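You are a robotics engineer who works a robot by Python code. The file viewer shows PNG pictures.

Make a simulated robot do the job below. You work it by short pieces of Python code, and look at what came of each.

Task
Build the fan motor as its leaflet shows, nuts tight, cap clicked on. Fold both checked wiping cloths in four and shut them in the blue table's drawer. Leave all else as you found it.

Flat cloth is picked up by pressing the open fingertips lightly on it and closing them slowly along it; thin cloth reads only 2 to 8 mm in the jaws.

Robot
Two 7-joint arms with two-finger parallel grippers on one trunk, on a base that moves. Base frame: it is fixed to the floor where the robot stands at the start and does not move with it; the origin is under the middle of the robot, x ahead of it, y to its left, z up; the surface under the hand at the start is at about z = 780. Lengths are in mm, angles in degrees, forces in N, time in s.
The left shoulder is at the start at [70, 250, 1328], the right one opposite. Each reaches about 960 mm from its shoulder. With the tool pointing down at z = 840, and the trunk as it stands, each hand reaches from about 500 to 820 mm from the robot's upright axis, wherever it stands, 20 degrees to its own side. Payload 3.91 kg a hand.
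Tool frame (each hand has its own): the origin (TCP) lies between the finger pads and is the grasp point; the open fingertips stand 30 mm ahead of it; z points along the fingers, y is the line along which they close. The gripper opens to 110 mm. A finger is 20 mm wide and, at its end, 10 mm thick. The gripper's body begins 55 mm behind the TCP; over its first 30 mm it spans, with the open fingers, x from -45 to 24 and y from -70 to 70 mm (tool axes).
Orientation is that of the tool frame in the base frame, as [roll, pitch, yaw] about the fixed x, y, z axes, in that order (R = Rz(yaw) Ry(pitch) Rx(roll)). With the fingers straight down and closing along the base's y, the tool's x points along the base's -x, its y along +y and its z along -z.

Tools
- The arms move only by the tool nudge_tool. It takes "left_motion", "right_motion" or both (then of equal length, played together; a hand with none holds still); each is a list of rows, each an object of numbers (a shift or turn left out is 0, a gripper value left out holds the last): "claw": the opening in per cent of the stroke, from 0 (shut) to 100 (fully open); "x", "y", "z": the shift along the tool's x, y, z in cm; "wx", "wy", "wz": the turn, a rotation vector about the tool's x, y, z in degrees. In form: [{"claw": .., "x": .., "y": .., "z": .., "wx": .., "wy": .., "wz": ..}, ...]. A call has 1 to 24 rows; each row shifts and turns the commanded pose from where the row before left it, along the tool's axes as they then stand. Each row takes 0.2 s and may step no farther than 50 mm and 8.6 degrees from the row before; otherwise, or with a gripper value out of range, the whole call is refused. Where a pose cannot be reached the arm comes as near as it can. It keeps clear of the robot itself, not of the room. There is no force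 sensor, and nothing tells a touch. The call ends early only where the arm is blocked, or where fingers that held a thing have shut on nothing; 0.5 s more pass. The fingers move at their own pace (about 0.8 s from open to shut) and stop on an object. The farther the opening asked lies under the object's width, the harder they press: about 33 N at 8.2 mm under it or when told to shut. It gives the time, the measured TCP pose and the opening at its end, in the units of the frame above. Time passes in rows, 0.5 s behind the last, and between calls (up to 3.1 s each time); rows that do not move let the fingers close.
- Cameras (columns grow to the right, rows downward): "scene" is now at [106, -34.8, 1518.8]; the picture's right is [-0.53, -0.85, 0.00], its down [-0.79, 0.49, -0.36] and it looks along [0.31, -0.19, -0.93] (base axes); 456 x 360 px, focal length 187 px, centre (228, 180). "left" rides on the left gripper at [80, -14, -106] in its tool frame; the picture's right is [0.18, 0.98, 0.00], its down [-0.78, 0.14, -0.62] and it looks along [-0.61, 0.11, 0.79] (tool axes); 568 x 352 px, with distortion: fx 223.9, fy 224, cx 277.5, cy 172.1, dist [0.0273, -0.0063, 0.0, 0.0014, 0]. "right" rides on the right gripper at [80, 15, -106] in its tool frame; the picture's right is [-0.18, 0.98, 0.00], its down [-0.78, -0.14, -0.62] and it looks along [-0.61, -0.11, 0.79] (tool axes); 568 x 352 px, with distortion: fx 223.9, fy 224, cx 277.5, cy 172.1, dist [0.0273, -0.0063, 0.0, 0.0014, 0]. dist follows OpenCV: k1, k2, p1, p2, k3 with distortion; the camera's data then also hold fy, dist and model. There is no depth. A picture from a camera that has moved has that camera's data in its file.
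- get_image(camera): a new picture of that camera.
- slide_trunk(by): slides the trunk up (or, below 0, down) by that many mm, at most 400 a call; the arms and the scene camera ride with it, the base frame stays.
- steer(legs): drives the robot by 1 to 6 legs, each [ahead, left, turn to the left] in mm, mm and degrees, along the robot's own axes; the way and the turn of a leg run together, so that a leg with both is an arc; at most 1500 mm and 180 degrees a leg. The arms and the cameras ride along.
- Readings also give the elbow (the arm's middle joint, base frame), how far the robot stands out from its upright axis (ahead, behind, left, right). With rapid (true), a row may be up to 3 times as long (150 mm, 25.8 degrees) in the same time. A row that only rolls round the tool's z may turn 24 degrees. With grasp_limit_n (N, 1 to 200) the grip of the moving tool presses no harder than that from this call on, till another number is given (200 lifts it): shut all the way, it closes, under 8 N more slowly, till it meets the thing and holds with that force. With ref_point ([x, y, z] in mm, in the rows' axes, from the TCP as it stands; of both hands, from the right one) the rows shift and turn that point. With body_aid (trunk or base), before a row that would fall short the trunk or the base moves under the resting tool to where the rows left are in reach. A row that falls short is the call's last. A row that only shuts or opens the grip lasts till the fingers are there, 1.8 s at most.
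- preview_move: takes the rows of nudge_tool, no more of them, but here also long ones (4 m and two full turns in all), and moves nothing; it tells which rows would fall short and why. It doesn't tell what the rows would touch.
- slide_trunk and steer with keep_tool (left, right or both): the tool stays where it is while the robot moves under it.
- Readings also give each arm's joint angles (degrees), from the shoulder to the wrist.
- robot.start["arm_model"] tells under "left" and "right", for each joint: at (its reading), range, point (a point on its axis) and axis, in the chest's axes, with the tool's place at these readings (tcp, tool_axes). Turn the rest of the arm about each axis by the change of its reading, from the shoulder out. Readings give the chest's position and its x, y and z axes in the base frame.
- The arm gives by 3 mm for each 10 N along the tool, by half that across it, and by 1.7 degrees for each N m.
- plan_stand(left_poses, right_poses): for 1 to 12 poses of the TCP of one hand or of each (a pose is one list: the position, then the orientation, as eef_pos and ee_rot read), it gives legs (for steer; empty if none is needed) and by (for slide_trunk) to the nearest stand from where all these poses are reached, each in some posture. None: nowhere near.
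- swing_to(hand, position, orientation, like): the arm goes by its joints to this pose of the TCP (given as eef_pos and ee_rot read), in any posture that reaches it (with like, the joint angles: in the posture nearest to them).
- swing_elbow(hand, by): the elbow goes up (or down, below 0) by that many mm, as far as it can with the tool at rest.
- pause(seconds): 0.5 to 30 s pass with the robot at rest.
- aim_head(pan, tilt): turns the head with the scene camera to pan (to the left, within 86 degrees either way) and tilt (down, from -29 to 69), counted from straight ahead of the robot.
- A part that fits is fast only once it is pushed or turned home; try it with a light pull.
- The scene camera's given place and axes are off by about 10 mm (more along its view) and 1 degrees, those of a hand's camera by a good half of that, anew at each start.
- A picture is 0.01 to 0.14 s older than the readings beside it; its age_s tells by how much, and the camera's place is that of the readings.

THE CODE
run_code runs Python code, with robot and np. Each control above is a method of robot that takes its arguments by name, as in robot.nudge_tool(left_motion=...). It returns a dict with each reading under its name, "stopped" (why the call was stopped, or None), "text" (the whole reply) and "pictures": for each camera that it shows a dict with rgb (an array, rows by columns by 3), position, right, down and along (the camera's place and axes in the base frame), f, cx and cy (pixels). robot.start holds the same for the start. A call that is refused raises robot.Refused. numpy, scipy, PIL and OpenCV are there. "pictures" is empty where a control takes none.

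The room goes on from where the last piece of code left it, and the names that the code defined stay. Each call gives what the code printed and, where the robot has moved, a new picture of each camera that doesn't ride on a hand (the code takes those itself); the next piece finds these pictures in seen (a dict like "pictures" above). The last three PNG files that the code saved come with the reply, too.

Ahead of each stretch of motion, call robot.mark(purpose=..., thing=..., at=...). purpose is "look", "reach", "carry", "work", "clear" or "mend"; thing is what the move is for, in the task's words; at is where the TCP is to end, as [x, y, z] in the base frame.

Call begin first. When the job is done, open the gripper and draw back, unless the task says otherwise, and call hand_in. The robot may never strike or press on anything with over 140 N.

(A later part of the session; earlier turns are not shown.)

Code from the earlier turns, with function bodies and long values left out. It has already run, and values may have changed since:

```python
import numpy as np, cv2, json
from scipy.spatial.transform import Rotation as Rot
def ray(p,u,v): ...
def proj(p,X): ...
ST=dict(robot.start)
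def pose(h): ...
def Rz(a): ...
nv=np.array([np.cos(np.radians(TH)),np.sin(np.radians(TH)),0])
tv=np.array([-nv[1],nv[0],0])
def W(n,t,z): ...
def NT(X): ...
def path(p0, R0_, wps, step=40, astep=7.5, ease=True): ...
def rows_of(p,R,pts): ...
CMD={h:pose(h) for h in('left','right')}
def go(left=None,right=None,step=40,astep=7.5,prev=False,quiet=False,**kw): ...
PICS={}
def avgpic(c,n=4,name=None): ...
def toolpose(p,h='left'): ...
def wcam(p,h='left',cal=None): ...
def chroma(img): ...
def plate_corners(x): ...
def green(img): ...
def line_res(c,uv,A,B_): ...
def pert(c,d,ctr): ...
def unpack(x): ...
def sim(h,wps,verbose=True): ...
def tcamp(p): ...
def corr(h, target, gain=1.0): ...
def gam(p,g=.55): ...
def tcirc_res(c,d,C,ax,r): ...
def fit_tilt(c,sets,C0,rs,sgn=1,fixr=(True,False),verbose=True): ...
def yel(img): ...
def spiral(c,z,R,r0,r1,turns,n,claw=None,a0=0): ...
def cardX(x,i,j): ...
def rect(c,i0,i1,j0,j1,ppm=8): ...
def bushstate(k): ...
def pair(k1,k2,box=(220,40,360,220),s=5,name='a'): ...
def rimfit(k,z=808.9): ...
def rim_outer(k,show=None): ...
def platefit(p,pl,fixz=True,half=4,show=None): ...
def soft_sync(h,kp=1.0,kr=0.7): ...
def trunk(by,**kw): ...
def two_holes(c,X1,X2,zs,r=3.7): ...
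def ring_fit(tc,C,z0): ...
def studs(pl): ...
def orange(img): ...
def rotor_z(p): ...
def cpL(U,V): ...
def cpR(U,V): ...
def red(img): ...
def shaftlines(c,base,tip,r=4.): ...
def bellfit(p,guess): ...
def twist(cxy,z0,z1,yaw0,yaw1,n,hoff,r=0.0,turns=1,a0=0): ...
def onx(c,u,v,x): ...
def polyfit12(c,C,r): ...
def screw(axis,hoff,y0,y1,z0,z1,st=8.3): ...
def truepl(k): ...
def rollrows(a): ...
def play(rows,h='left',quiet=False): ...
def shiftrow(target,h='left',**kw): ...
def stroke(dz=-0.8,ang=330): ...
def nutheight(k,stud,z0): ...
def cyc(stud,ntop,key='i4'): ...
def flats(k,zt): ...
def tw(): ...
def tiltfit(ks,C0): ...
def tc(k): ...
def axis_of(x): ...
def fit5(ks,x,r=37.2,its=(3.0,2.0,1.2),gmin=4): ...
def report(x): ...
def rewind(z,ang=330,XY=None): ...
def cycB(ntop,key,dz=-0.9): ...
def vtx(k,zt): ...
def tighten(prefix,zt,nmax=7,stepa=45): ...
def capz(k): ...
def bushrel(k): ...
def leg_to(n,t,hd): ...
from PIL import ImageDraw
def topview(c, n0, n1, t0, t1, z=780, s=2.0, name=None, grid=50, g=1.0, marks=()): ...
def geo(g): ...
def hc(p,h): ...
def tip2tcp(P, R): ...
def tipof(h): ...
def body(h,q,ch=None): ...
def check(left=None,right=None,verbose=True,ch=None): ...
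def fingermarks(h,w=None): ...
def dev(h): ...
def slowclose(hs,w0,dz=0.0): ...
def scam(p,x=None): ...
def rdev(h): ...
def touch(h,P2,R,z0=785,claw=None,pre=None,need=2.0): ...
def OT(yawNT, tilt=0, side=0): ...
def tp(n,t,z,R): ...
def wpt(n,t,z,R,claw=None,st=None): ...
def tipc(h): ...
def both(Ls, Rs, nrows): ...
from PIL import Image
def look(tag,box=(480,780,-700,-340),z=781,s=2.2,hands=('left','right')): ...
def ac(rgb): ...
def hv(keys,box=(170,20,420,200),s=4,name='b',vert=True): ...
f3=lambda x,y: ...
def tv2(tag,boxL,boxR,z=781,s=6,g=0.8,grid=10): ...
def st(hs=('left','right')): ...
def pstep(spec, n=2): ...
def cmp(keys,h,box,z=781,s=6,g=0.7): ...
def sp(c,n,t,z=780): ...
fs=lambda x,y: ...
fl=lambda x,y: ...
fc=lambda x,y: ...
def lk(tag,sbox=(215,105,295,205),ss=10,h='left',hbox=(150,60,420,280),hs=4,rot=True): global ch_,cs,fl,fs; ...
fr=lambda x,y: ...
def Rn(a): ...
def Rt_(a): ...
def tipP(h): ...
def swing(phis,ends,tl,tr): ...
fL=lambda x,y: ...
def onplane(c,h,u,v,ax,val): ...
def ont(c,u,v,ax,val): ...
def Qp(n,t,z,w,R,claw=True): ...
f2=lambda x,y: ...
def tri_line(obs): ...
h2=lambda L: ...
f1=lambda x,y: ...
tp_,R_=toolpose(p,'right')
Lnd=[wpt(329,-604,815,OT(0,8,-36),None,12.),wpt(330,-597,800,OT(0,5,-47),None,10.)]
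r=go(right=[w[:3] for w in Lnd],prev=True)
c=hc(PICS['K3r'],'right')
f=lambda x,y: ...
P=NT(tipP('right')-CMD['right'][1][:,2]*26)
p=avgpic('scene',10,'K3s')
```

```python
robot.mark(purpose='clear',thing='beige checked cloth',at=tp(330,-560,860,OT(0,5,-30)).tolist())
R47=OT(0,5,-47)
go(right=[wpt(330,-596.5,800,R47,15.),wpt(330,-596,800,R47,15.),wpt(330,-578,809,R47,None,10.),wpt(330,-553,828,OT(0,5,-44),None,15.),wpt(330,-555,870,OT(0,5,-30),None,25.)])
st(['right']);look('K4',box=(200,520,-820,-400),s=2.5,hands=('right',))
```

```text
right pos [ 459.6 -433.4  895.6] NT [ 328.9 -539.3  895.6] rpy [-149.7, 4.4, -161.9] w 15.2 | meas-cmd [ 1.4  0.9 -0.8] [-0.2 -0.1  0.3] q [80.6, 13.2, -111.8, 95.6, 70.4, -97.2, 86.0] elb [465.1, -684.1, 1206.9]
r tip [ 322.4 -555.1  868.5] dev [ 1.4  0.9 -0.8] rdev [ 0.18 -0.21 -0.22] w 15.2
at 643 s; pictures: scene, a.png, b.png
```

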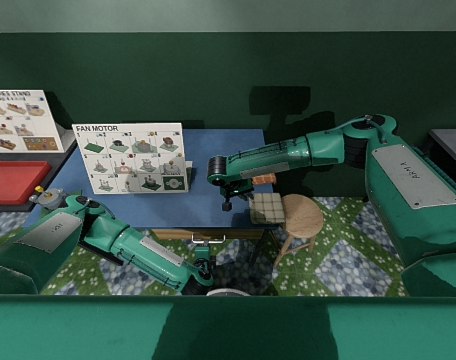

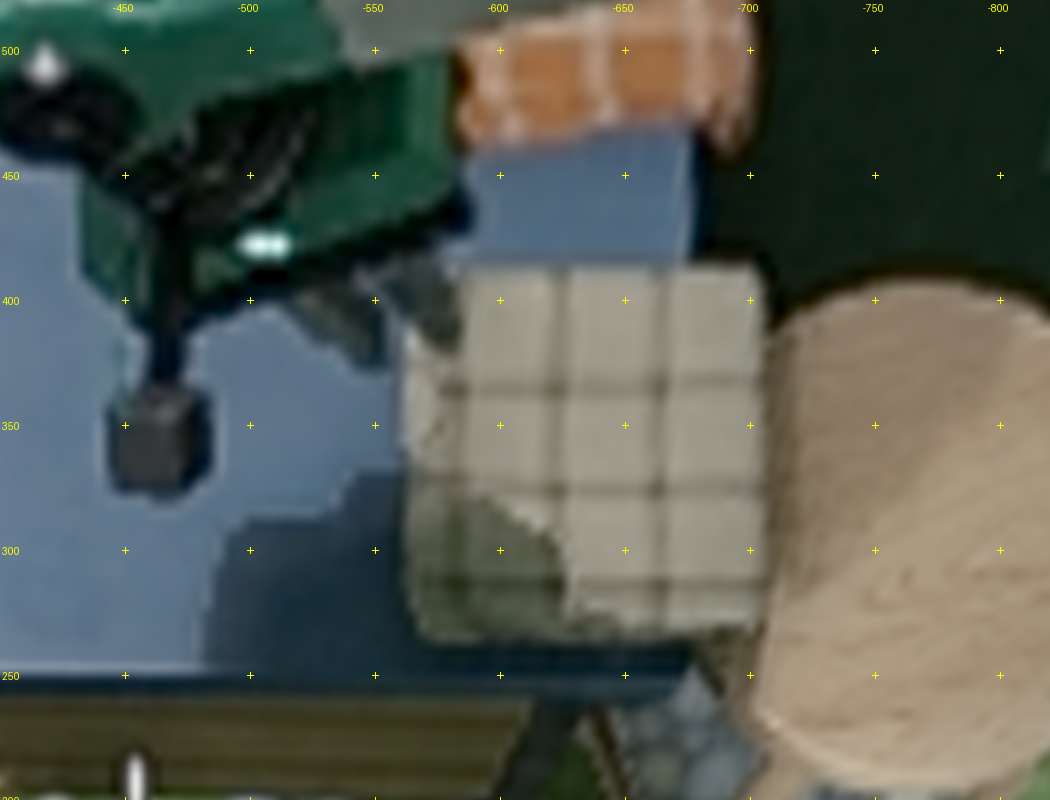

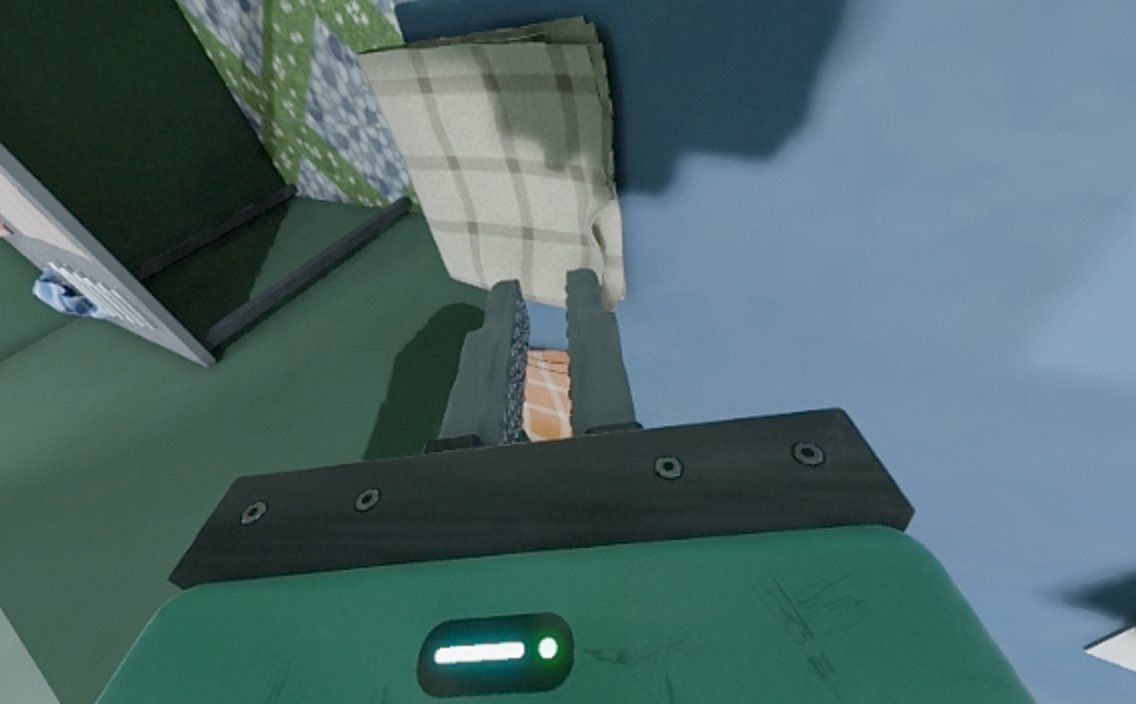

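```python
p=avgpic('right',6,'K4r');hv(['K4r'],box=(170,0,330,170),s=7)
c=hc(p,'right');topview(c,240,440,-720,-530,787,5,'a',grid=20,g=0.8)
```

```text
at 643 s; pictures: b.png, a.png
```

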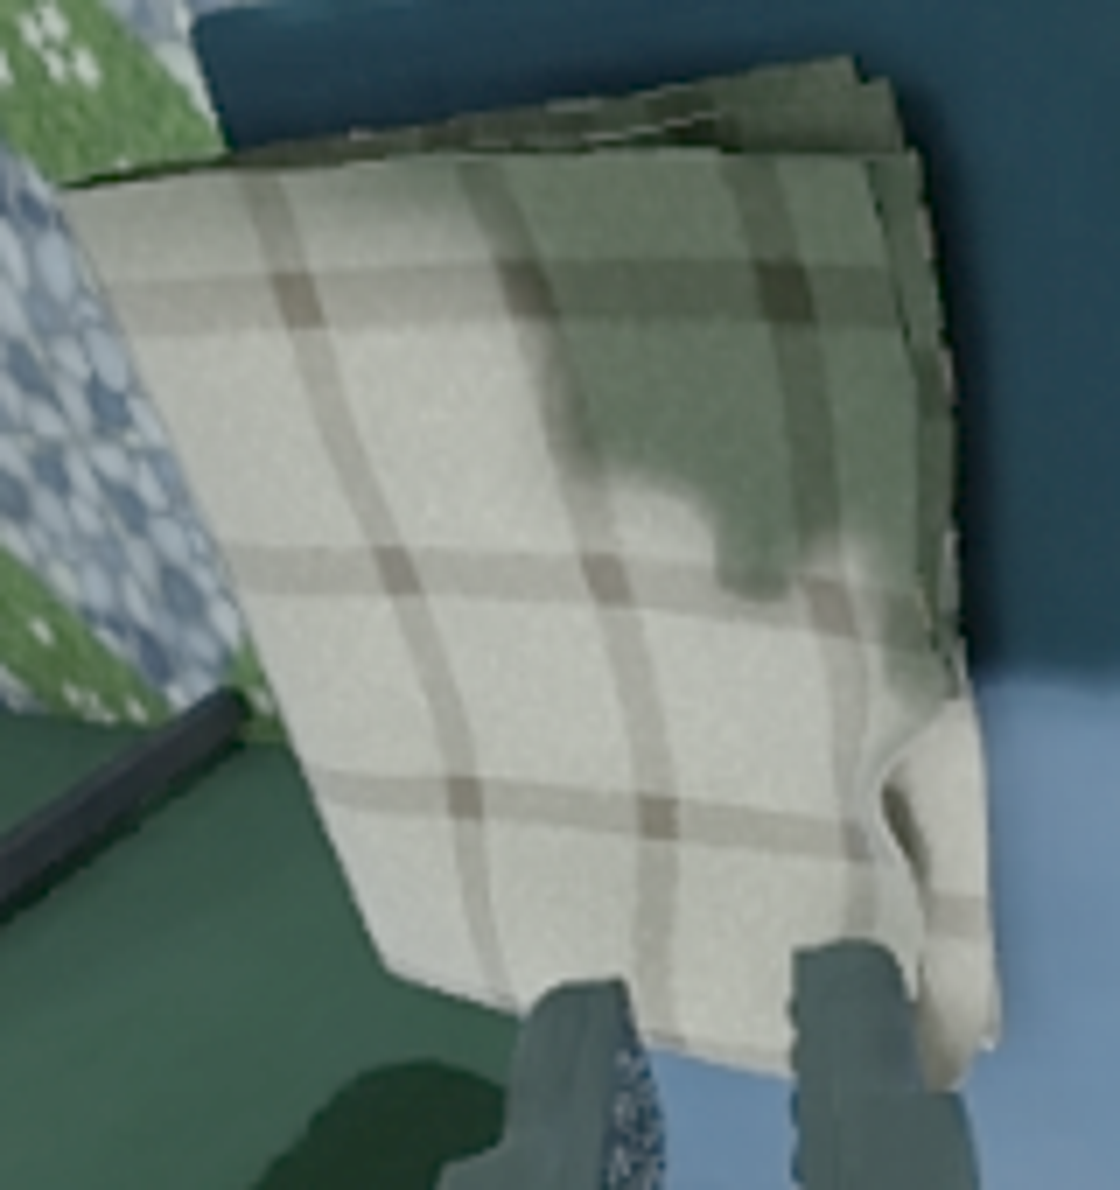

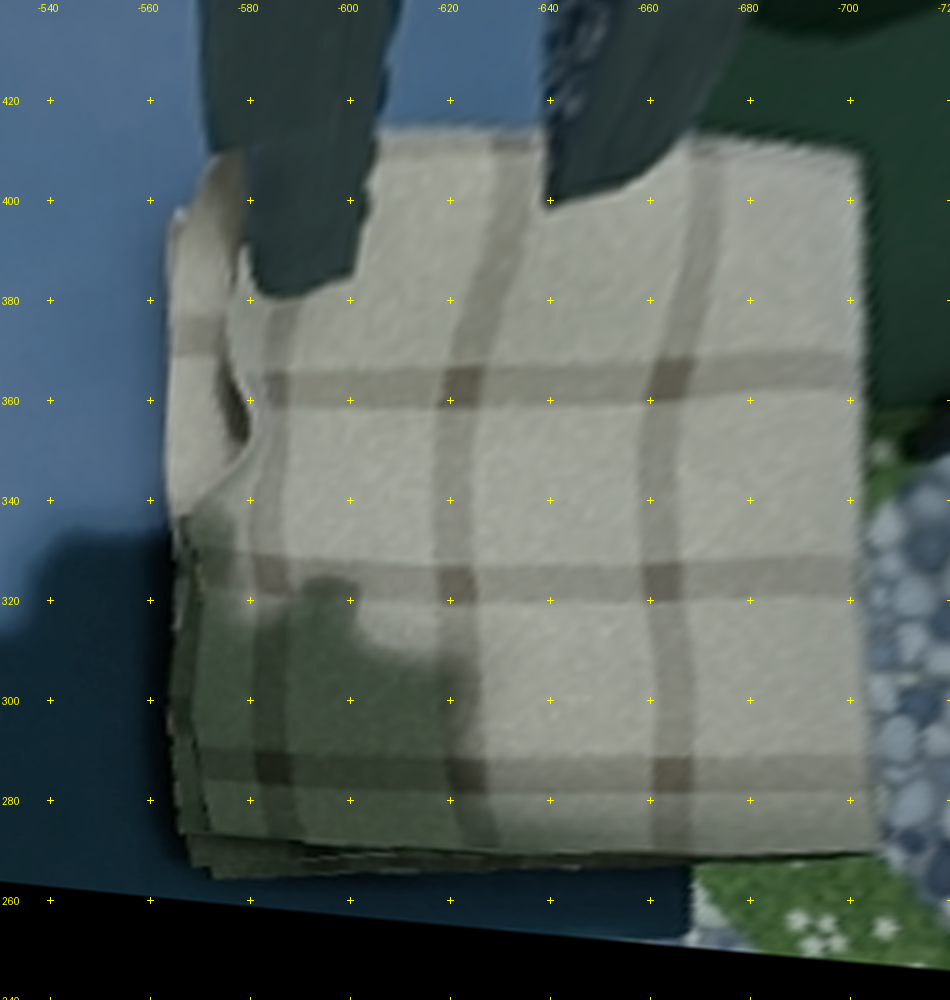

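```python
def barpose(D,tilt,dep=12,t=-382,claw=None,stp=None,dz=0):
    R=OT(-90,tilt);P=W(223-D,t,688.5+dz)+R[:,2]*dep
    w=(P-R@[0,0,30.6],R,claw)
    return w if stp is None else w+(stp,)
for D,tl in((200,15),(240,15),(240,5),(270,5)):
    print(D,tl);_=go(left=[barpose(0,45),barpose(80,35),barpose(D,tl)],prev=True,step=100,astep=20)
print(robot.start['arm_model']['right']['range']);print(robot.start['arm_model']['left']['range'])
print({k:v for k,v in ST.items() if 'chest' in k or 'out' in k or 'elbow' in k})
```

```text
200 15
4 rows: every row is in reach
240 15
4 rows: every row is in reach
240 5
4 rows: every row is in reach
270 5
4 rows: every row is in reach
[[-66.0, 170.0], [-23.0, 147.0], [-147.0, 147.0], [2.0, 144.0], [-164.0, 164.0], [-115.0, 115.0], [-172.0, 172.0]]
[[-66.0, 170.0], [-23.0, 147.0], [-147.0, 147.0], [2.0, 144.0], [-164.0, 164.0], [-115.0, 115.0], [-172.0, 172.0]]
{'left_elbow': [178.1, -21.0, 1034.1], 'right_elbow': [465.1, -684.1, 1206.9], 'stands out': [560.0, 290.0, 470.0, 390.0], 'chest position': [-56.6, -490.1, 1278.7], 'chest axes': [[0.9653, 0.2611, -0.0036], [-0.2611, 0.9653, -0.0003], [0.0034, 0.0013, 1.0]], "left joints allow a turn about the tool's z of": [230.0, -230.0], "right joints allow a turn about the tool's z of": [90.0, -260.0]}
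at 643 s; pictures: scene
```

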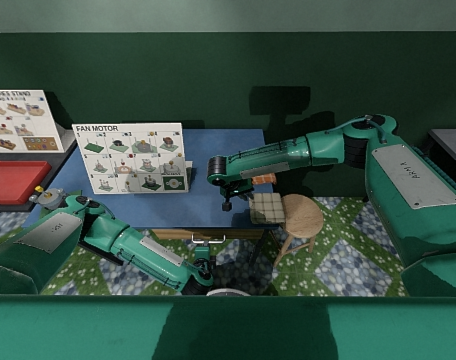

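```python
for D,tl in((270,15),(300,15),(330,15),(300,0),(330,0),(360,0)):
    r=robot.preview_move(left_motion=rows_of(*CMD['left'],path(*CMD['left'],[barpose(0,45),barpose(80,35),barpose(D,tl)],60,20)));print(D,tl,r['text'][:300])
def P6(w): return [*map(float,w[0]),*map(float,Rot.from_matrix(w[1]).as_euler('xyz',degrees=True))]
Lp=[P6(barpose(0,45)),P6(barpose(240,15))]
Rp=[P6(wpt(540,-682,790,OT(0,0,70))),P6(wpt(540,-705,765,OT(0,0,70))),P6(wpt(335,-682,790,OT(0,0,70))),P6(wpt(140,-290,660,OT(0,0,35))),P6(wpt(140,-450,660,OT(0,0,30)))]
r=robot.plan_stand(left_poses=Lp,right_poses=Rp);print(r['text'])
```

```text
270 15 every row is in reach
300 15 every row is in reach
330 15 every row is in reach
300 0 every row is in reach
330 0 every row is in reach
360 0 every row is in reach
legs: [[75.0, 0.0, 0.0], [0.0, 0.0, 30.0]]
by: -100.0
at 643 s; pictures: scene
```

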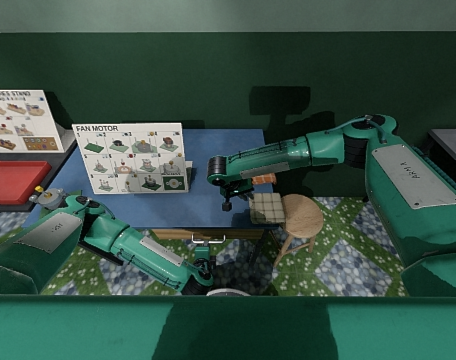

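```python
for D,tl,t_ in((330,15,-382),(360,15,-382),(400,15,-382),(450,15,-382),(400,0,-382),(450,0,-382),(500,0,-382),(450,0,-457),(550,0,-457)):
    r=robot.preview_move(left_motion=rows_of(*CMD['left'],path(*CMD['left'],[barpose(0,45),barpose(80,35),barpose(D,tl,t=t_)],60,20)));print(D,tl,t_,r['text'][:400])
print(robot.start['text'][:1500])
```

```text
330 15 -382 every row is in reach
360 15 -382 every row is in reach
400 15 -382 left hand would fall short: row 10 (row 10: the arm would meet the robot's body; short by 29.0 mm and 2.0 degrees; no clear posture reaches the last pose from here; it does with the base -71.0 mm ahead and 71.0 to the left; it does with the tool turned by [-4.0, 14.0, 0.0] degrees about the base axes; with body_aid the robot looks for a place from which the rows are in reach)
450 15 -382 left hand would fall short: row 10, 11 (row 10: the arm would meet the robot's body; short by 37.0 mm and 2.0 degrees; no clear posture reaches the last pose from here; it does with the base -100.0 mm ahead and 0.0 to the left; with body_aid the robot looks for a place from which the rows are in reach)
400 0 -382 every row is in reach
450 0 -382 left hand would fall short: row 10 (row 10: the arm would meet the robot's body; short by 44.0 mm and 4.0 degrees; no clear posture reaches the last pose from here; it does with the base -71.0 mm ahead and 71.0 to the left; with body_aid the robot looks for a place from which the rows are in reach)
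500 0 -382 left hand would fall short: row 10, 11 (row 10: the arm would meet the robot's body; short by 43.0 mm and 3.0 degrees; no clear posture reaches the last pose from here; it does with the base -100.0 mm ahead and 0.0 to the left; with body_aid the robot looks for a place from which the rows are in reach)
450 0 -457 left hand would fall short: row 11 (row 11: the arm would meet the robot's body; short by 45.0 mm and 4.0 degrees; no clear posture reaches the last pose from here; it does with the base -71.0 mm ahead and 71.0 to the left; with body_aid the robot looks for a place from which the rows are in reach)
550 0 -457 left hand would fall short: row 10, 11, 12 (row 10: the arm would meet the robot's body; short by 45.0 mm and 3.0 degrees; no clear posture reaches the last pose from here; it does with the base 200.0 mm ahead and 0.0 to the left; with body_aid the robot looks for a place from which the rows are in reach)
time: 0.0
left_eef_pos: [422.8, -48.8, 852.2]
left_ee_rot: [179.8, 0.4, -179.9]
left_grip_width: 110.0
left_joint angles: [35.8, 10.5, -72.6, 97.2, 36.8, -97.6, 74.3]
left_elbow: [307.0, 304.0, 1010.0]
right_eef_pos: [411.4, -408.0, 822.0]
right_ee_rot: [-179.8, -0.3, -179.7]
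right_grip_width: 110.0
right_joint angles: [-3.9, 49.1, -18.0, 107.4, 44.1, -85.1, 24.7]
right_elbow: [71.0, -548.0, 1060.9]
trunk travel left (down, up): [-763.0, 177.0]
robot x, y, heading: [0.3, -4.1, -0.0]
stands out: [470.0, 290.0, 370.0, 640.0]
chest position: [3.2, -2.1, 1328.0]
chest axes: [[1.0, 0.0, -0.0026], [0.0, 1.0, 0.0015], [0.0026, -0.0015, 1.0]]
head pan, tilt: [-32.0, 68.7]
at 643 s; pictures: scene
```

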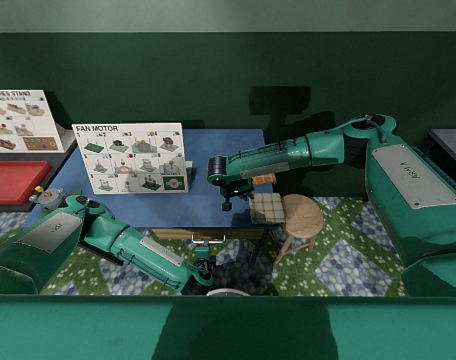

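```python
def shf(ws,dn,dz): return [(w[0]-dn*nv-[0,0,dz],w[1],None) for w in ws]
def pv(h,ws):
    r=robot.preview_move(**{h+'_motion':rows_of(*CMD[h],path(*CMD[h],ws,120,25))});return r['text'][:130]
for dn,dz in((0,-150),(0,-200),(0,-250),(60,-100),(80,-60),(120,0)):
    print('---',dn,dz)
    print(' L15',pv('left',shf([barpose(0,45),barpose(80,35),barpose(250,15)],dn,dz)))
    print(' L0 ',pv('left',shf([barpose(0,45),barpose(80,35),barpose(250,0)],dn,dz)))
    print(' Ror',pv('right',shf([wpt(400,-700,900,OT(0,0,30)),wpt(540,-720,790,OT(0,0,70)),wpt(540,-682,770,OT(0,0,70))],dn,dz)))
```

```text
--- 0 -150
 L15 left hand would fall short: row 4 (row 4: the arm would meet the robot's body; short by 33.0 mm and 4.0 degrees; the last pose is 
 L0  left hand would fall short: row 4 (row 4: the arm would meet the robot's body; short by 41.0 mm and 9.0 degrees; the last pose is 
 Ror every row is in reach
--- 0 -200
 L15 left hand would fall short: row 4, 5 (row 4: the arm would meet the robot's body; short by 47.0 mm and 6.0 degrees; the last pose 
 L0  left hand would fall short: row 4, 5 (row 4: the arm would meet the robot's body; short by 20.0 mm and 4.0 degrees; the last pose 
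 Ror every row is in reach
--- 0 -250
 L15 left hand would fall short: row 4, 5 (row 4: joint 4 at its end (1 is at the shoulder); short by 73.0 mm and 9.0 degrees; the last
 L0  left hand would fall short: row 4, 5 (row 4: joint 4 at its end (1 is at the shoulder); short by 70.0 mm and 16.0 degrees; the las
 Ror every row is in reach
--- 60 -100
 L15 every row is in reach
 L0  every row is in reach
 Ror every row is in reach
--- 80 -60
 L15 every row is in reach
 L0  every row is in reach
 Ror every row is in reach
--- 120 0
 L15 every row is in reach
 L0  every row is in reach
 Ror every row is in reach
at 643 s; pictures: scene
```

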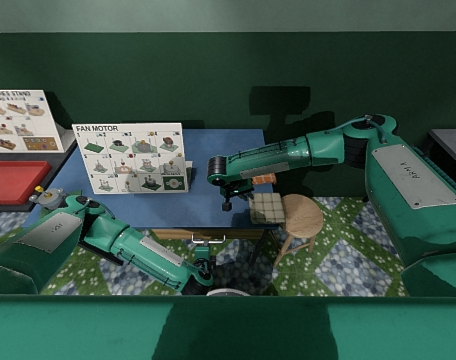

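```python
for dn,dz in((0,0),(0,-50),(0,-80),(0,-110),(40,0),(70,0),(100,0)):
    print('---',dn,dz)
    print(' L15',pv('left',shf([barpose(0,45),barpose(80,35),barpose(250,15)],dn,dz))[:90])
    for yw in(0,-10,-20):
        R=Rz(yw)@OT(0,0,70)
        print(' Ror',yw,pv('right',shf([wpt(400,-700,900,OT(0,0,30)),wpt(540,-720,790,R),wpt(540,-682,765,R)],dn,dz)))
print(NT(Rz(-10)@OT(0,0,70)[:,2]*100))
```

```text
--- 0 0
 L15 every row is in reach
 Ror 0 right hand would fall short: row 5, 6 (row 5: the arm is stretched; short by 28.0 mm and 6.0 degrees; the last pose is in reach wi
 Ror -10 right hand would fall short: row 5, 6 (row 5: the arm is stretched; short by 7.0 mm and 1.0 degrees; the last pose is in reach wit
 Ror -20 every row is in reach
--- 0 -50
 L15 every row is in reach
 Ror 0 right hand would fall short: row 5, 6 (row 5: the arm is stretched; short by 11.0 mm and 2.0 degrees; the last pose is in reach wi
 Ror -10 every row is in reach
 Ror -20 every row is in reach
--- 0 -80
 L15 every row is in reach
 Ror 0 every row is in reach
 Ror -10 every row is in reach
 Ror -20 every row is in reach
--- 0 -110
 L15 every row is in reach
 Ror 0 every row is in reach
 Ror -10 every row is in reach
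 Ror -20 every row is in reach
--- 40 0
 L15 every row is in reach
 Ror 0 right hand would fall short: row 5, 6 (row 5: the arm is stretched; short by 4.0 mm and 1.0 degrees; the last pose is in reach wit
 Ror -10 every row is in reach
 Ror -20 every row is in reach
--- 70 0
 L15 every row is in reach
 Ror 0 every row is in reach
 Ror -10 every row is in reach
 Ror -20 every row is in reach
--- 100 0
 L15 every row is in reach
 Ror 0 every row is in reach
 Ror -10 every row is in reach
 Ror -20 every row is in reach
[ 16.3  92.5 -34.2]
at 643 s; pictures: scene
```

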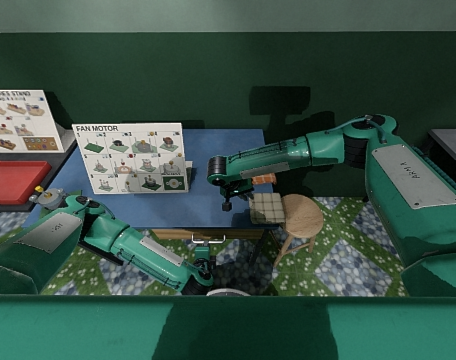

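```python
RG=OT(0,0,70)
Lw=[barpose(0,45,dep=-25,claw=31,stp=12.),barpose(0,45,dep=11,claw=29,stp=8.)]
Rw=[wpt(332,-630,890,OT(0,3,10),30.),wpt(335,-705,885,OT(0,0,45),46.),wpt(337,-735,862,RG,46.)]
check(Lw,Rw);r=go(Lw,Rw,prev=True)
robot.mark(purpose='reach',thing="blue table's drawer handle",at=Lw[-1][0].tolist())
go(Lw,Rw);st();look('K5',box=(150,650,-820,-250),s=2.0)
```

```text
{'left': {'q': [50, 21, -124, 103, -7, -82, 33], 'err': np.float64(0.0), 'card': 219, 'over_table': -90}, 'right': {'q': [42, 60, -73, 80, 152, -62, -23], 'err': np.float64(0.0), 'card': 220, 'over_table': 41}} arms 138
15 rows: every row is in reach
left pos [ 304.9 -313.4  701.8] NT [ 211.4 -382.7  701.8] rpy [135.3, -0.1, 105.2] w 28.0 | meas-cmd [ 2.4 -0.1 -0.6] [ 0.   0.3 -0.1] q [50.5, 21.5, -124.3, 102.9, -7.1, -82.0, 32.9] elb [181.9, -30.8, 1029.0]
right pos [ 528.4 -646.3  871.9] NT [ 339.1 -762.8  871.9] rpy [110.0, -0.1, -164.6] w 46.2 | meas-cmd [ 1.8  1.5 -0.6] [-0.   0.1  0.1] q [41.7, 59.6, -72.5, 80.5, 150.8, -61.9, -21.9] elb [304.1, -998.9, 1119.0]
l tip [ 232.9 -382.7  680. ] dev [ 2.4 -0.1 -0.6] rdev [0.3  0.   0.14] w 28.0 | r tip [ 339.1 -734.1  861.4] dev [ 1.8  1.5 -0.6] rdev [0.   0.13 0.06] w 46.2
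at 647 s; pictures: scene, a.png, b.png
```

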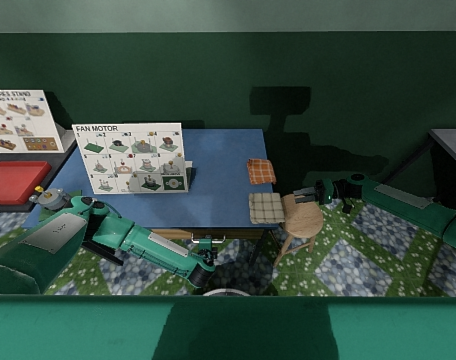

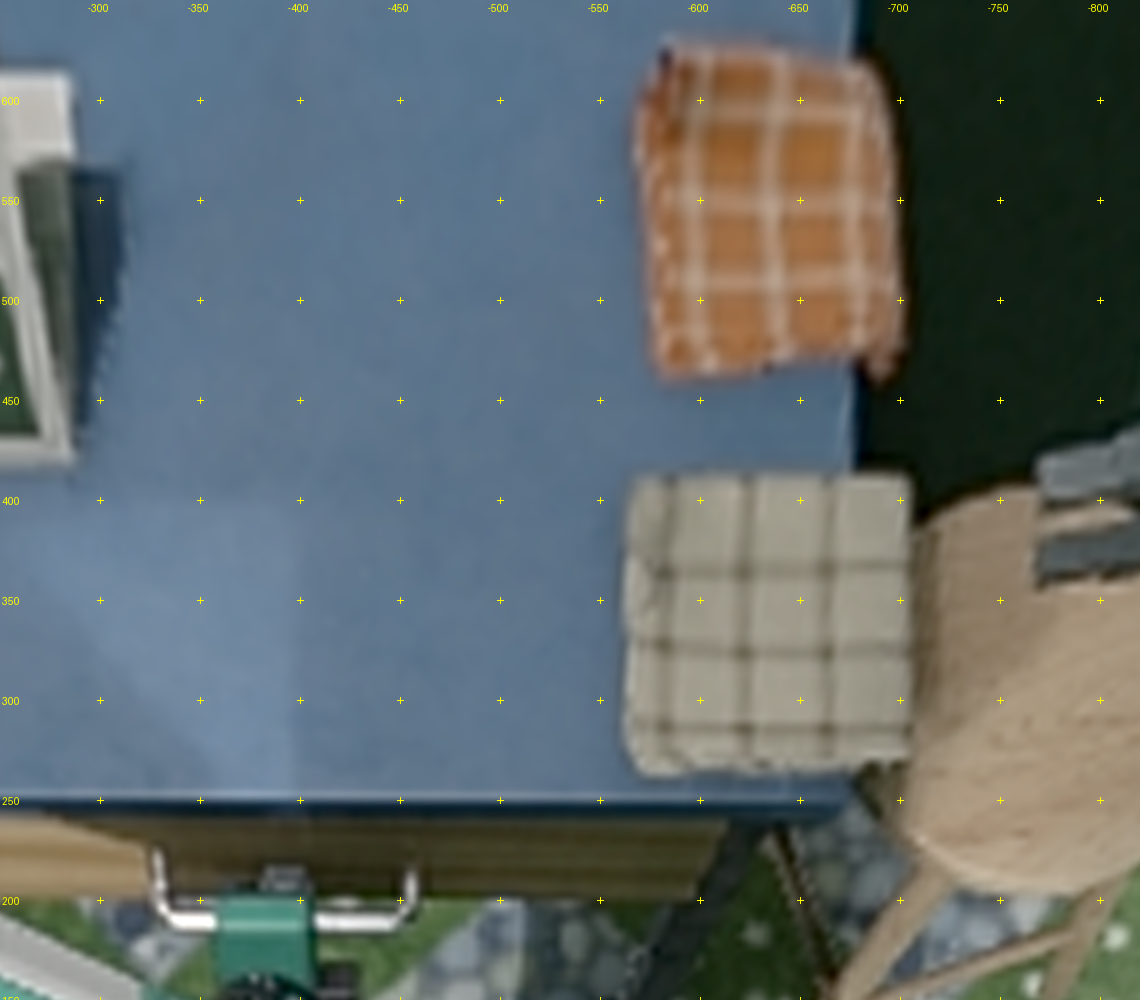

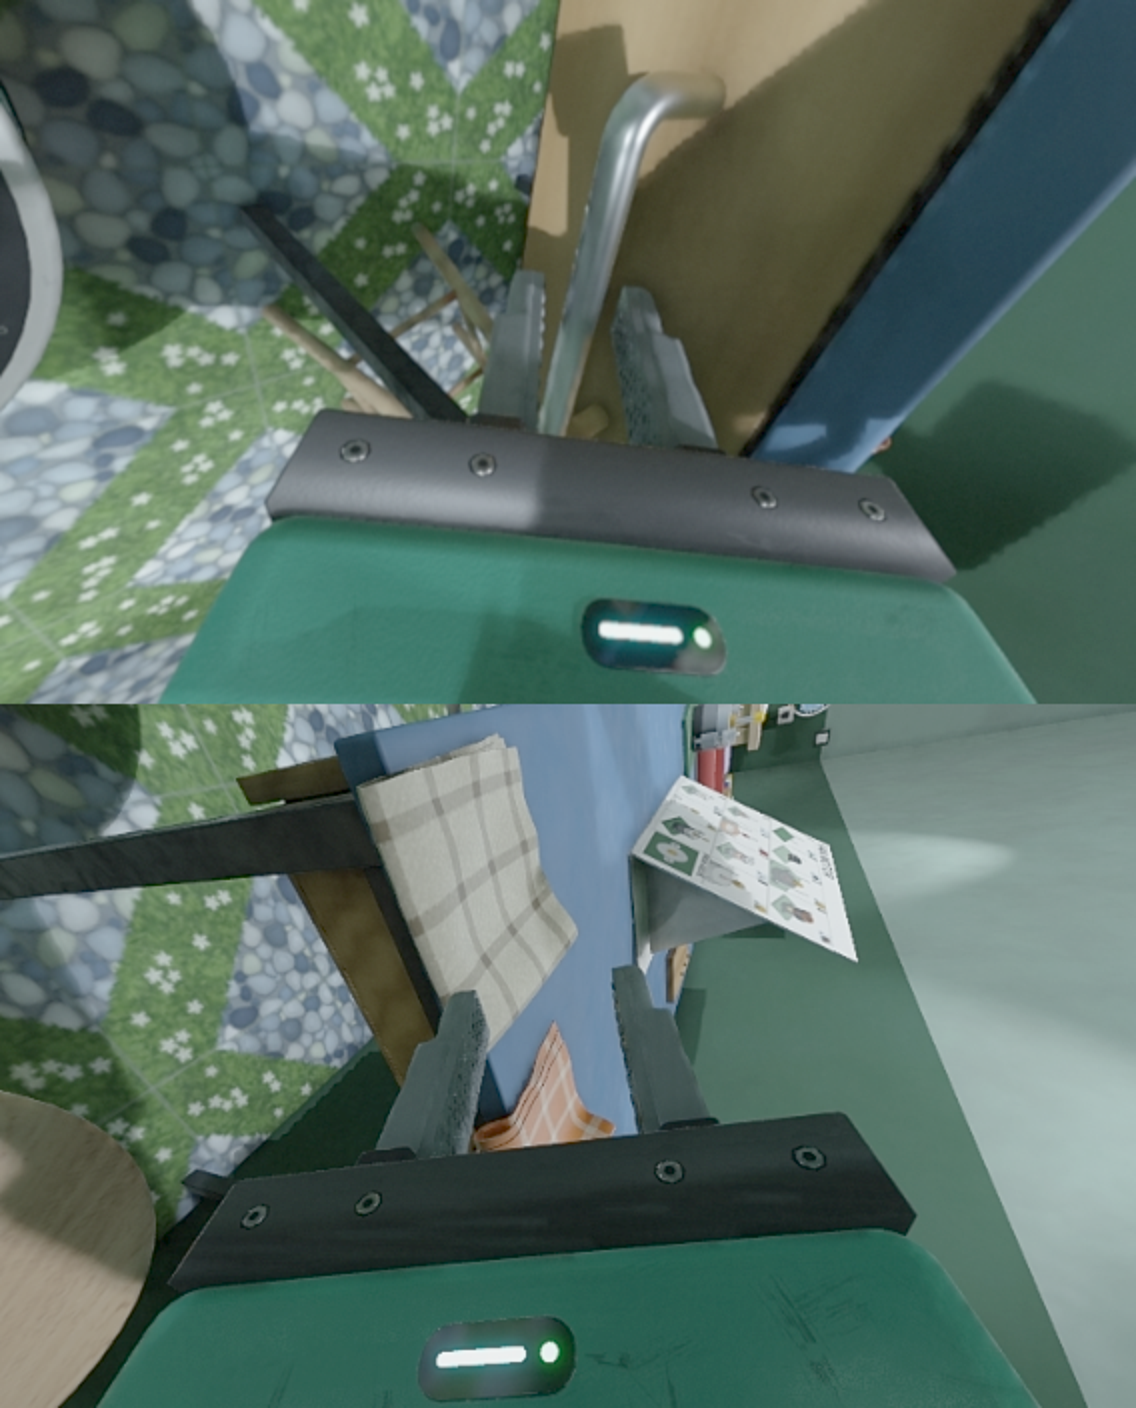

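```python
f=lambda x,y:(x/2-.5,y/2-.5)
def plane(key,pts):
    c=wcam(PICS[key],'left');D=np.array([ray(c,*f(*q)) for q in pts]);nn=np.linalg.svd(D)[2][-1];return nn,nn@c['position']
n1,d1=plane('K0l',[(579,115),(561,220),(545,320)]);n2,d2=plane('K5l',[(614,180),(590,280),(563,390)])
print(np.degrees(np.arccos(abs(n1@n2))))
X=np.linalg.solve(np.array([n1,n2,tv]),[d1,d2,-382]);print(NT(X))
p_,R_=pose('left');print((R_.T@(X-p_)).round(1))
# direction and size
c=wcam(PICS['K5l'],'left')
print(NT(np.cross(n1,n2)/np.linalg.norm(np.cross(n1,n2))*100))
print(np.linalg.norm(X-c['position'])*np.arccos(ray(c,*f(573,278))@ray(c,*f(607,283))/np.linalg.norm(ray(c,*f(573,278)))/np.linalg.norm(ray(c,*f(607,283)))))
```

```text
5.807008939677463
[ 231.2 -382.   683.1]
[ 0.7  0.9 27.2]
[-13.6  98.7   9. ]
12.273877415156917
at 647 s; pictures: none, as the robot has not moved
```

```python
c0=wcam(PICS['K0l'],'left');c1=wcam(PICS['K5l'],'left')
ims=[]
for k,c in(('K0l',c0),('K5l',c1)):
    im=Image.fromarray(gam(PICS[k])['rgb']).crop((230,10,390,230)).resize((800,1100),Image.BICUBIC);d=ImageDraw.Draw(im)
    for pts,col in(([W(258,-314,688.5),W(223,-314,688.5),W(223,-450,688.5),W(258,-450,688.5)],'red'),):
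        for a,b in zip(pts[:-1],pts[1:]):
            q=proj(c,np.array([a+(b-a)*s for s in np.linspace(0,1,12)]));d.line([((u+.5-230)*5,(v+.5-10)*5) for u,v in q],fill=col)
    ims.append(np.array(im))
Image.fromarray(np.hstack(ims)).save('a.png')
```

```text
at 647 s; pictures: a.png
```

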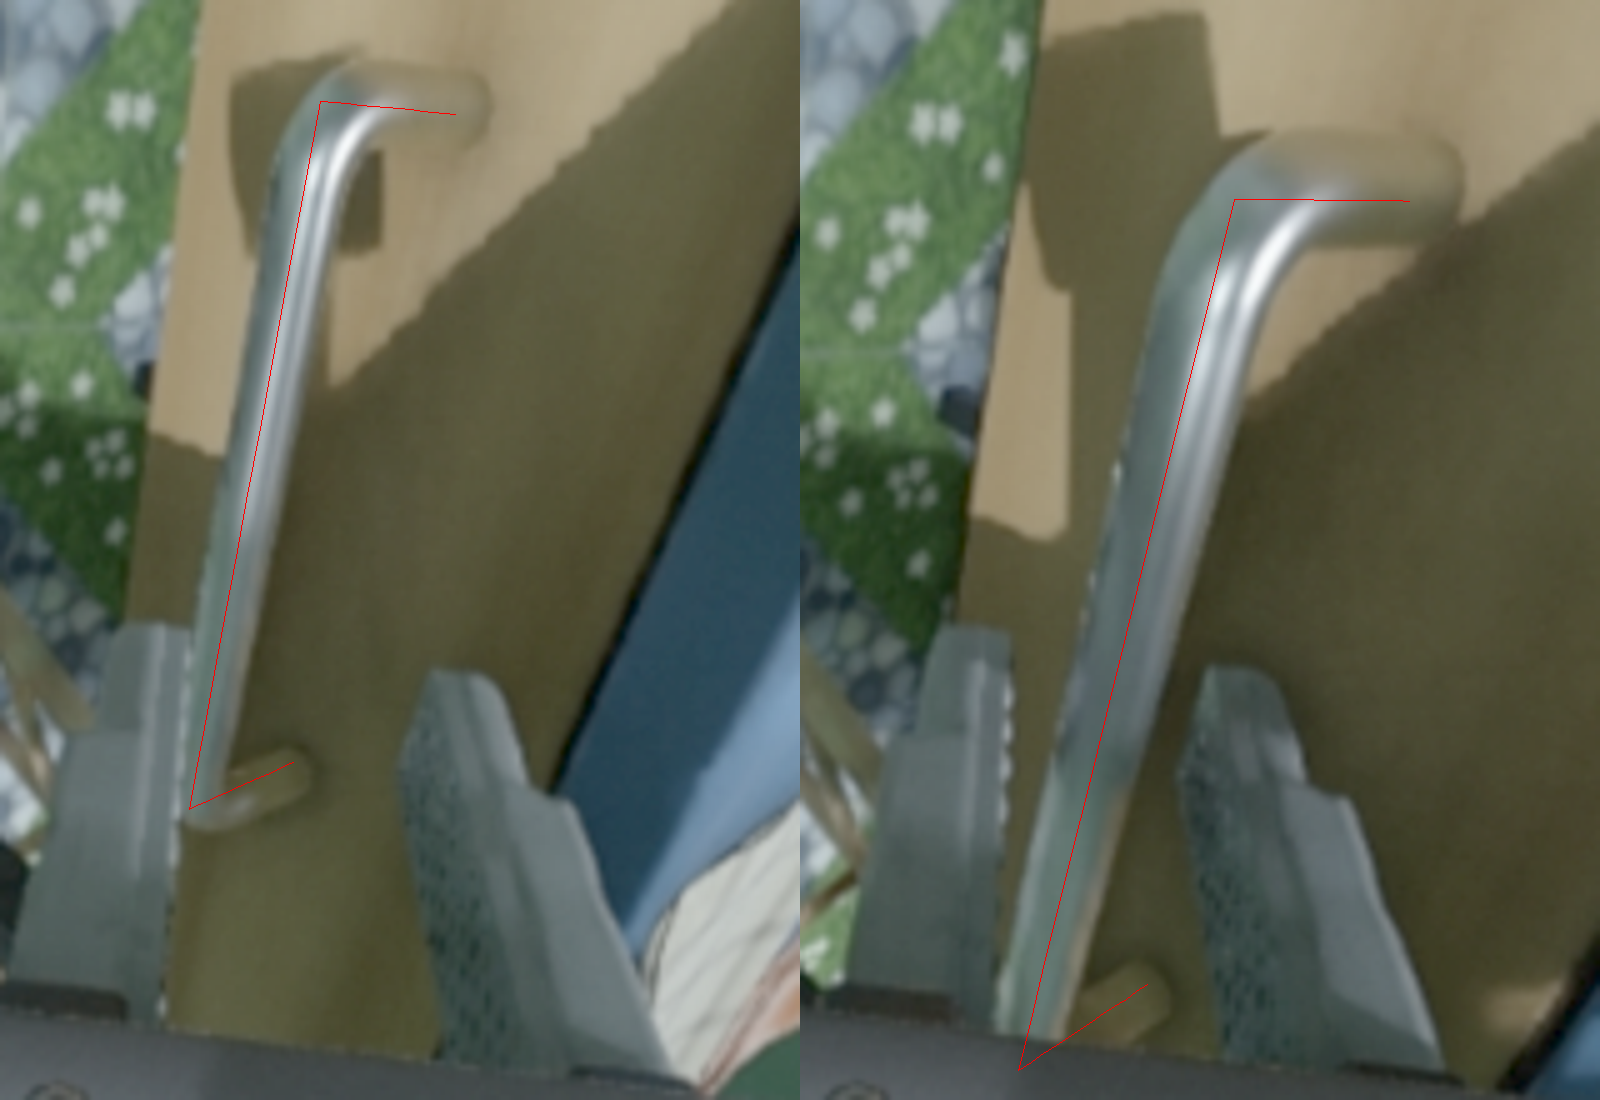

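```python
robot.mark(purpose='work',thing="blue table's drawer (pull open)",at=barpose(220,22)[0].tolist())
w0=barpose(0,45,dep=11)
go(left=[(w0[0],w0[1],0.)],quiet=True);st(['left'])
go(left=[barpose(12,44,dep=11,stp=6.),barpose(40,41,dep=11,stp=14.),barpose(160,28,dep=11,stp=20.)],quiet=True);st(['left'])
p=avgpic('scene',6,'K6s');Image.fromarray(gam(p)['rgb'][170:310,130:330]).resize((1400,980),Image.BICUBIC).save('a.png')
Image.fromarray(np.vstack([gam(avgpic(h,3,'K6'+h[0]))['rgb'] for h in('left','right')])).resize((1136,1408),Image.BICUBIC).save('b.png')
```

```text
l tip [ 232.7 -382.6  680.3] dev [ 2.  -0.1 -0.5] rdev [-0.1   0.14  0.  ] w 11.8
l tip [  76.2 -382.7  679. ] dev [ 7.6  1.3 -0. ] rdev [-0.7  0.1 -0.4] w 11.8
at 650 s; pictures: scene, a.png, b.png
```

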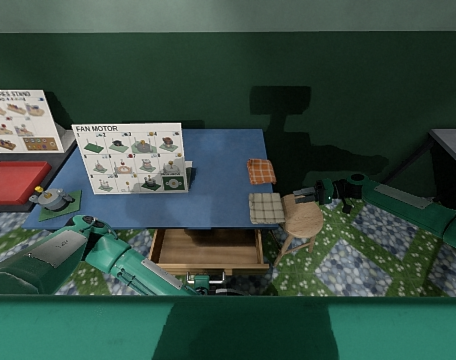

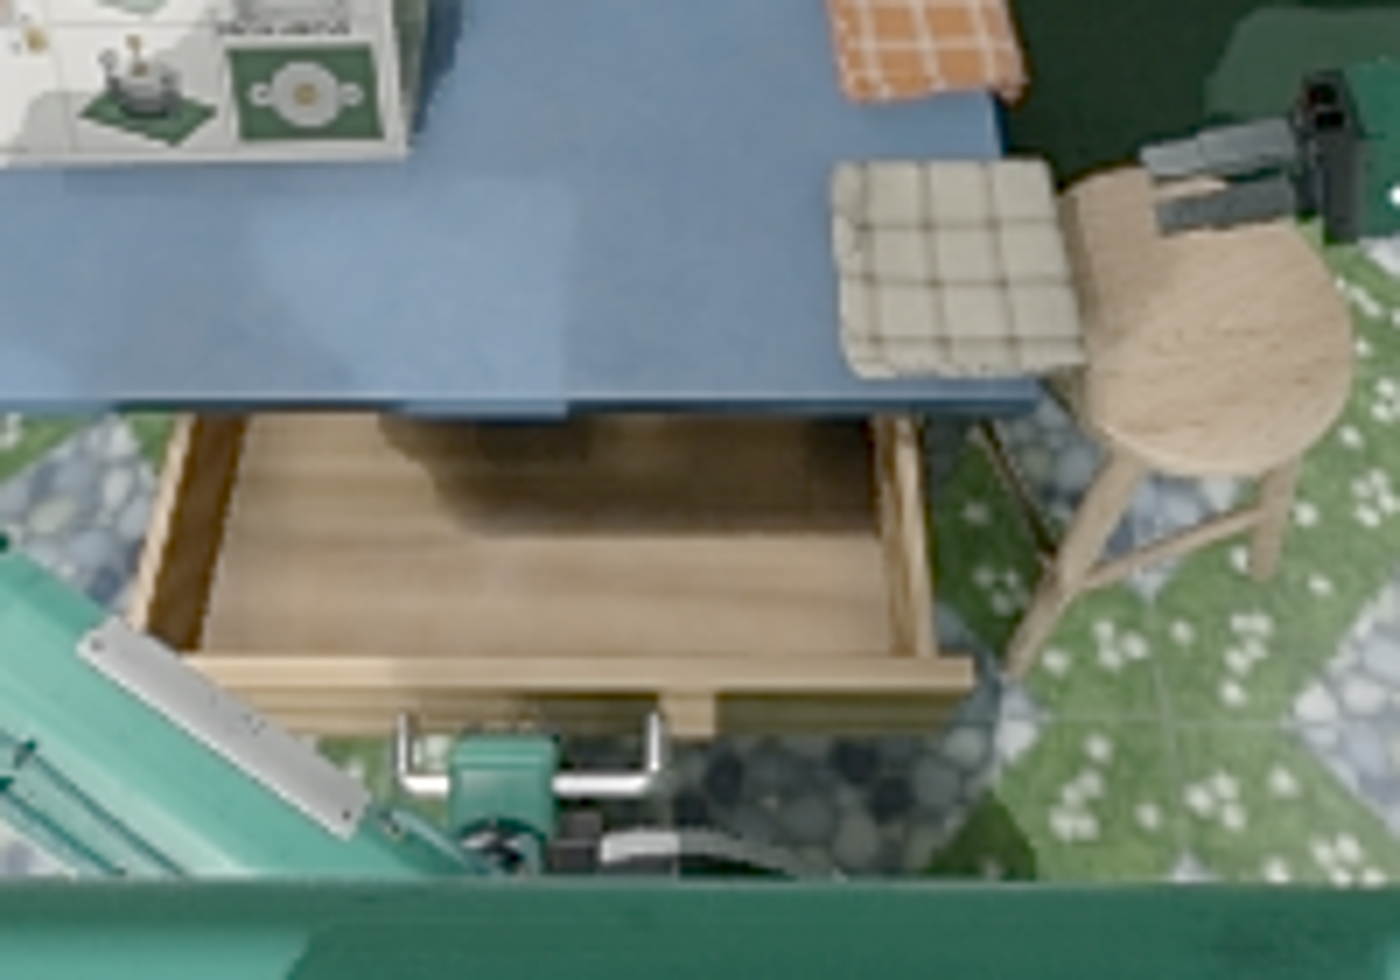

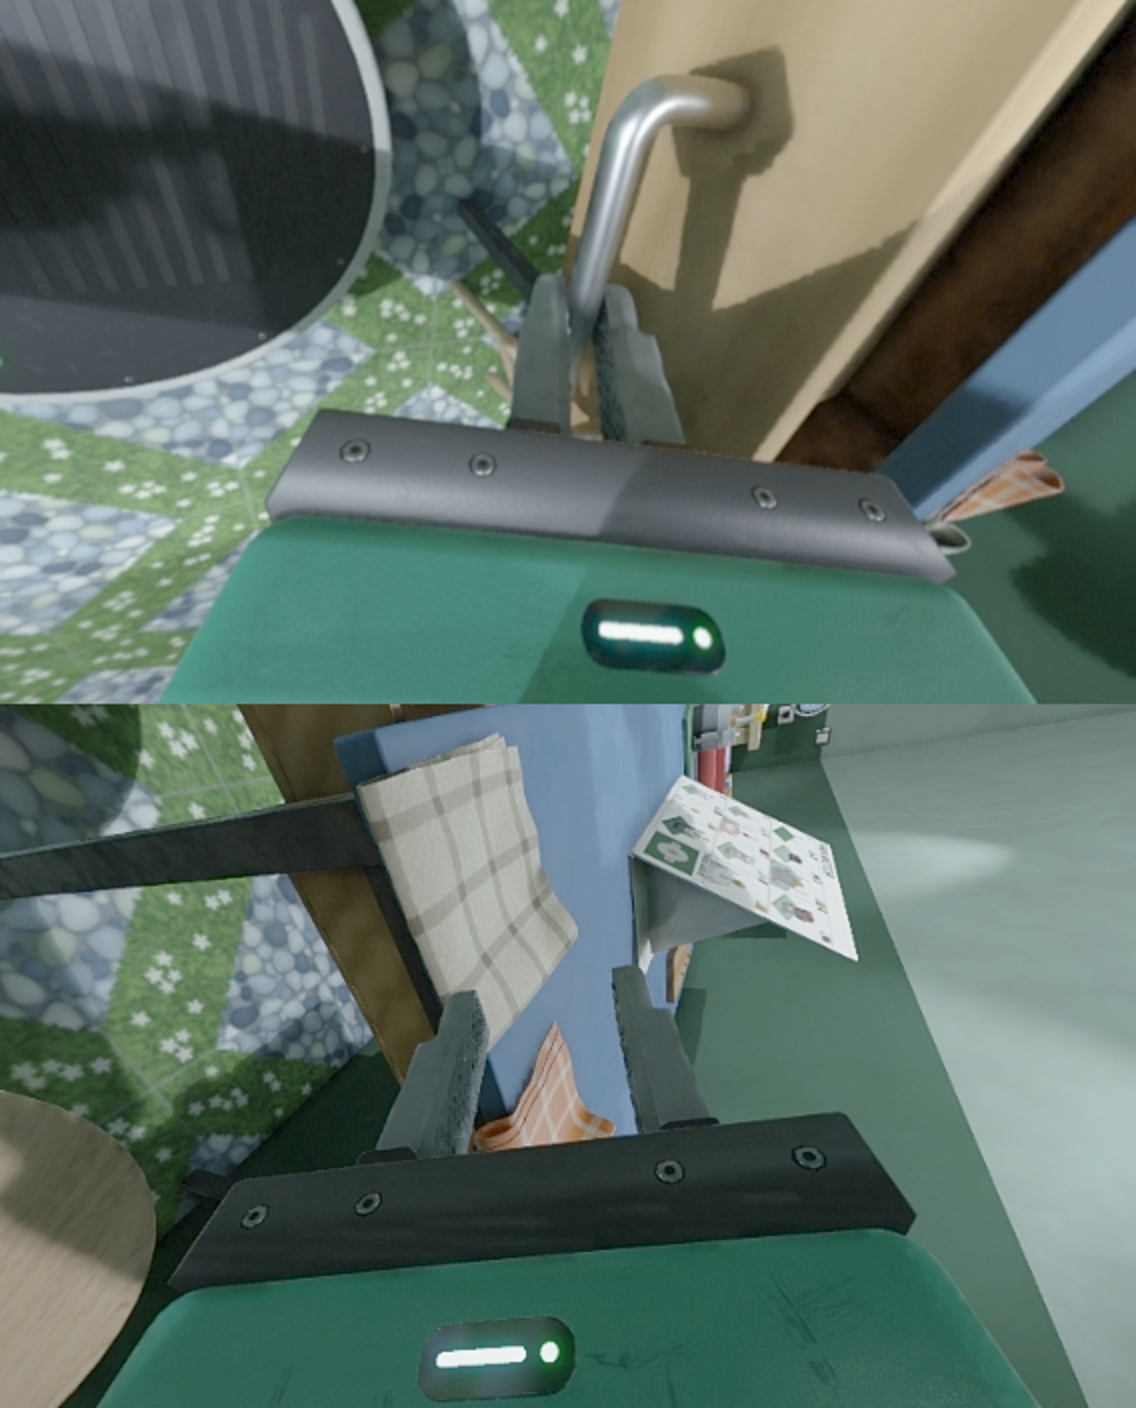

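```python
for D,tl,s_ in((172,27,6.),(205,24,11.),(240,21,9.)):
    r=go(left=[barpose(D,tl,dep=11,stp=s_)],quiet=True);st(['left'])
    if r['stopped'] or dev('left')[0]>12: break
p=avgpic('scene',6,'K7s');Image.fromarray(gam(p)['rgb'][170:310,130:330]).resize((1400,980),Image.BICUBIC).save('a.png')
Image.fromarray(np.vstack([gam(avgpic(h,3,'K7'+h[0]))['rgb'] for h in('left',)])).resize((1136,704),Image.BICUBIC).save('b.png')
```

```text
l tip [  64.7 -382.9  678.7] dev [ 8.1  1.4 -0.3] rdev [-1.1  -0.04 -0.36] w 11.8
l tip [  30.4 -383.   678.6] dev [ 7.4  1.1 -0.1] rdev [-1.   -0.15 -0.4 ] w 11.8
l tip [  -5.3 -382.9  678.6] dev [7.2 1.1 0.2] rdev [-1.1  -0.17 -0.39] w 11.8
at 653 s; pictures: scene, a.png, b.png
```

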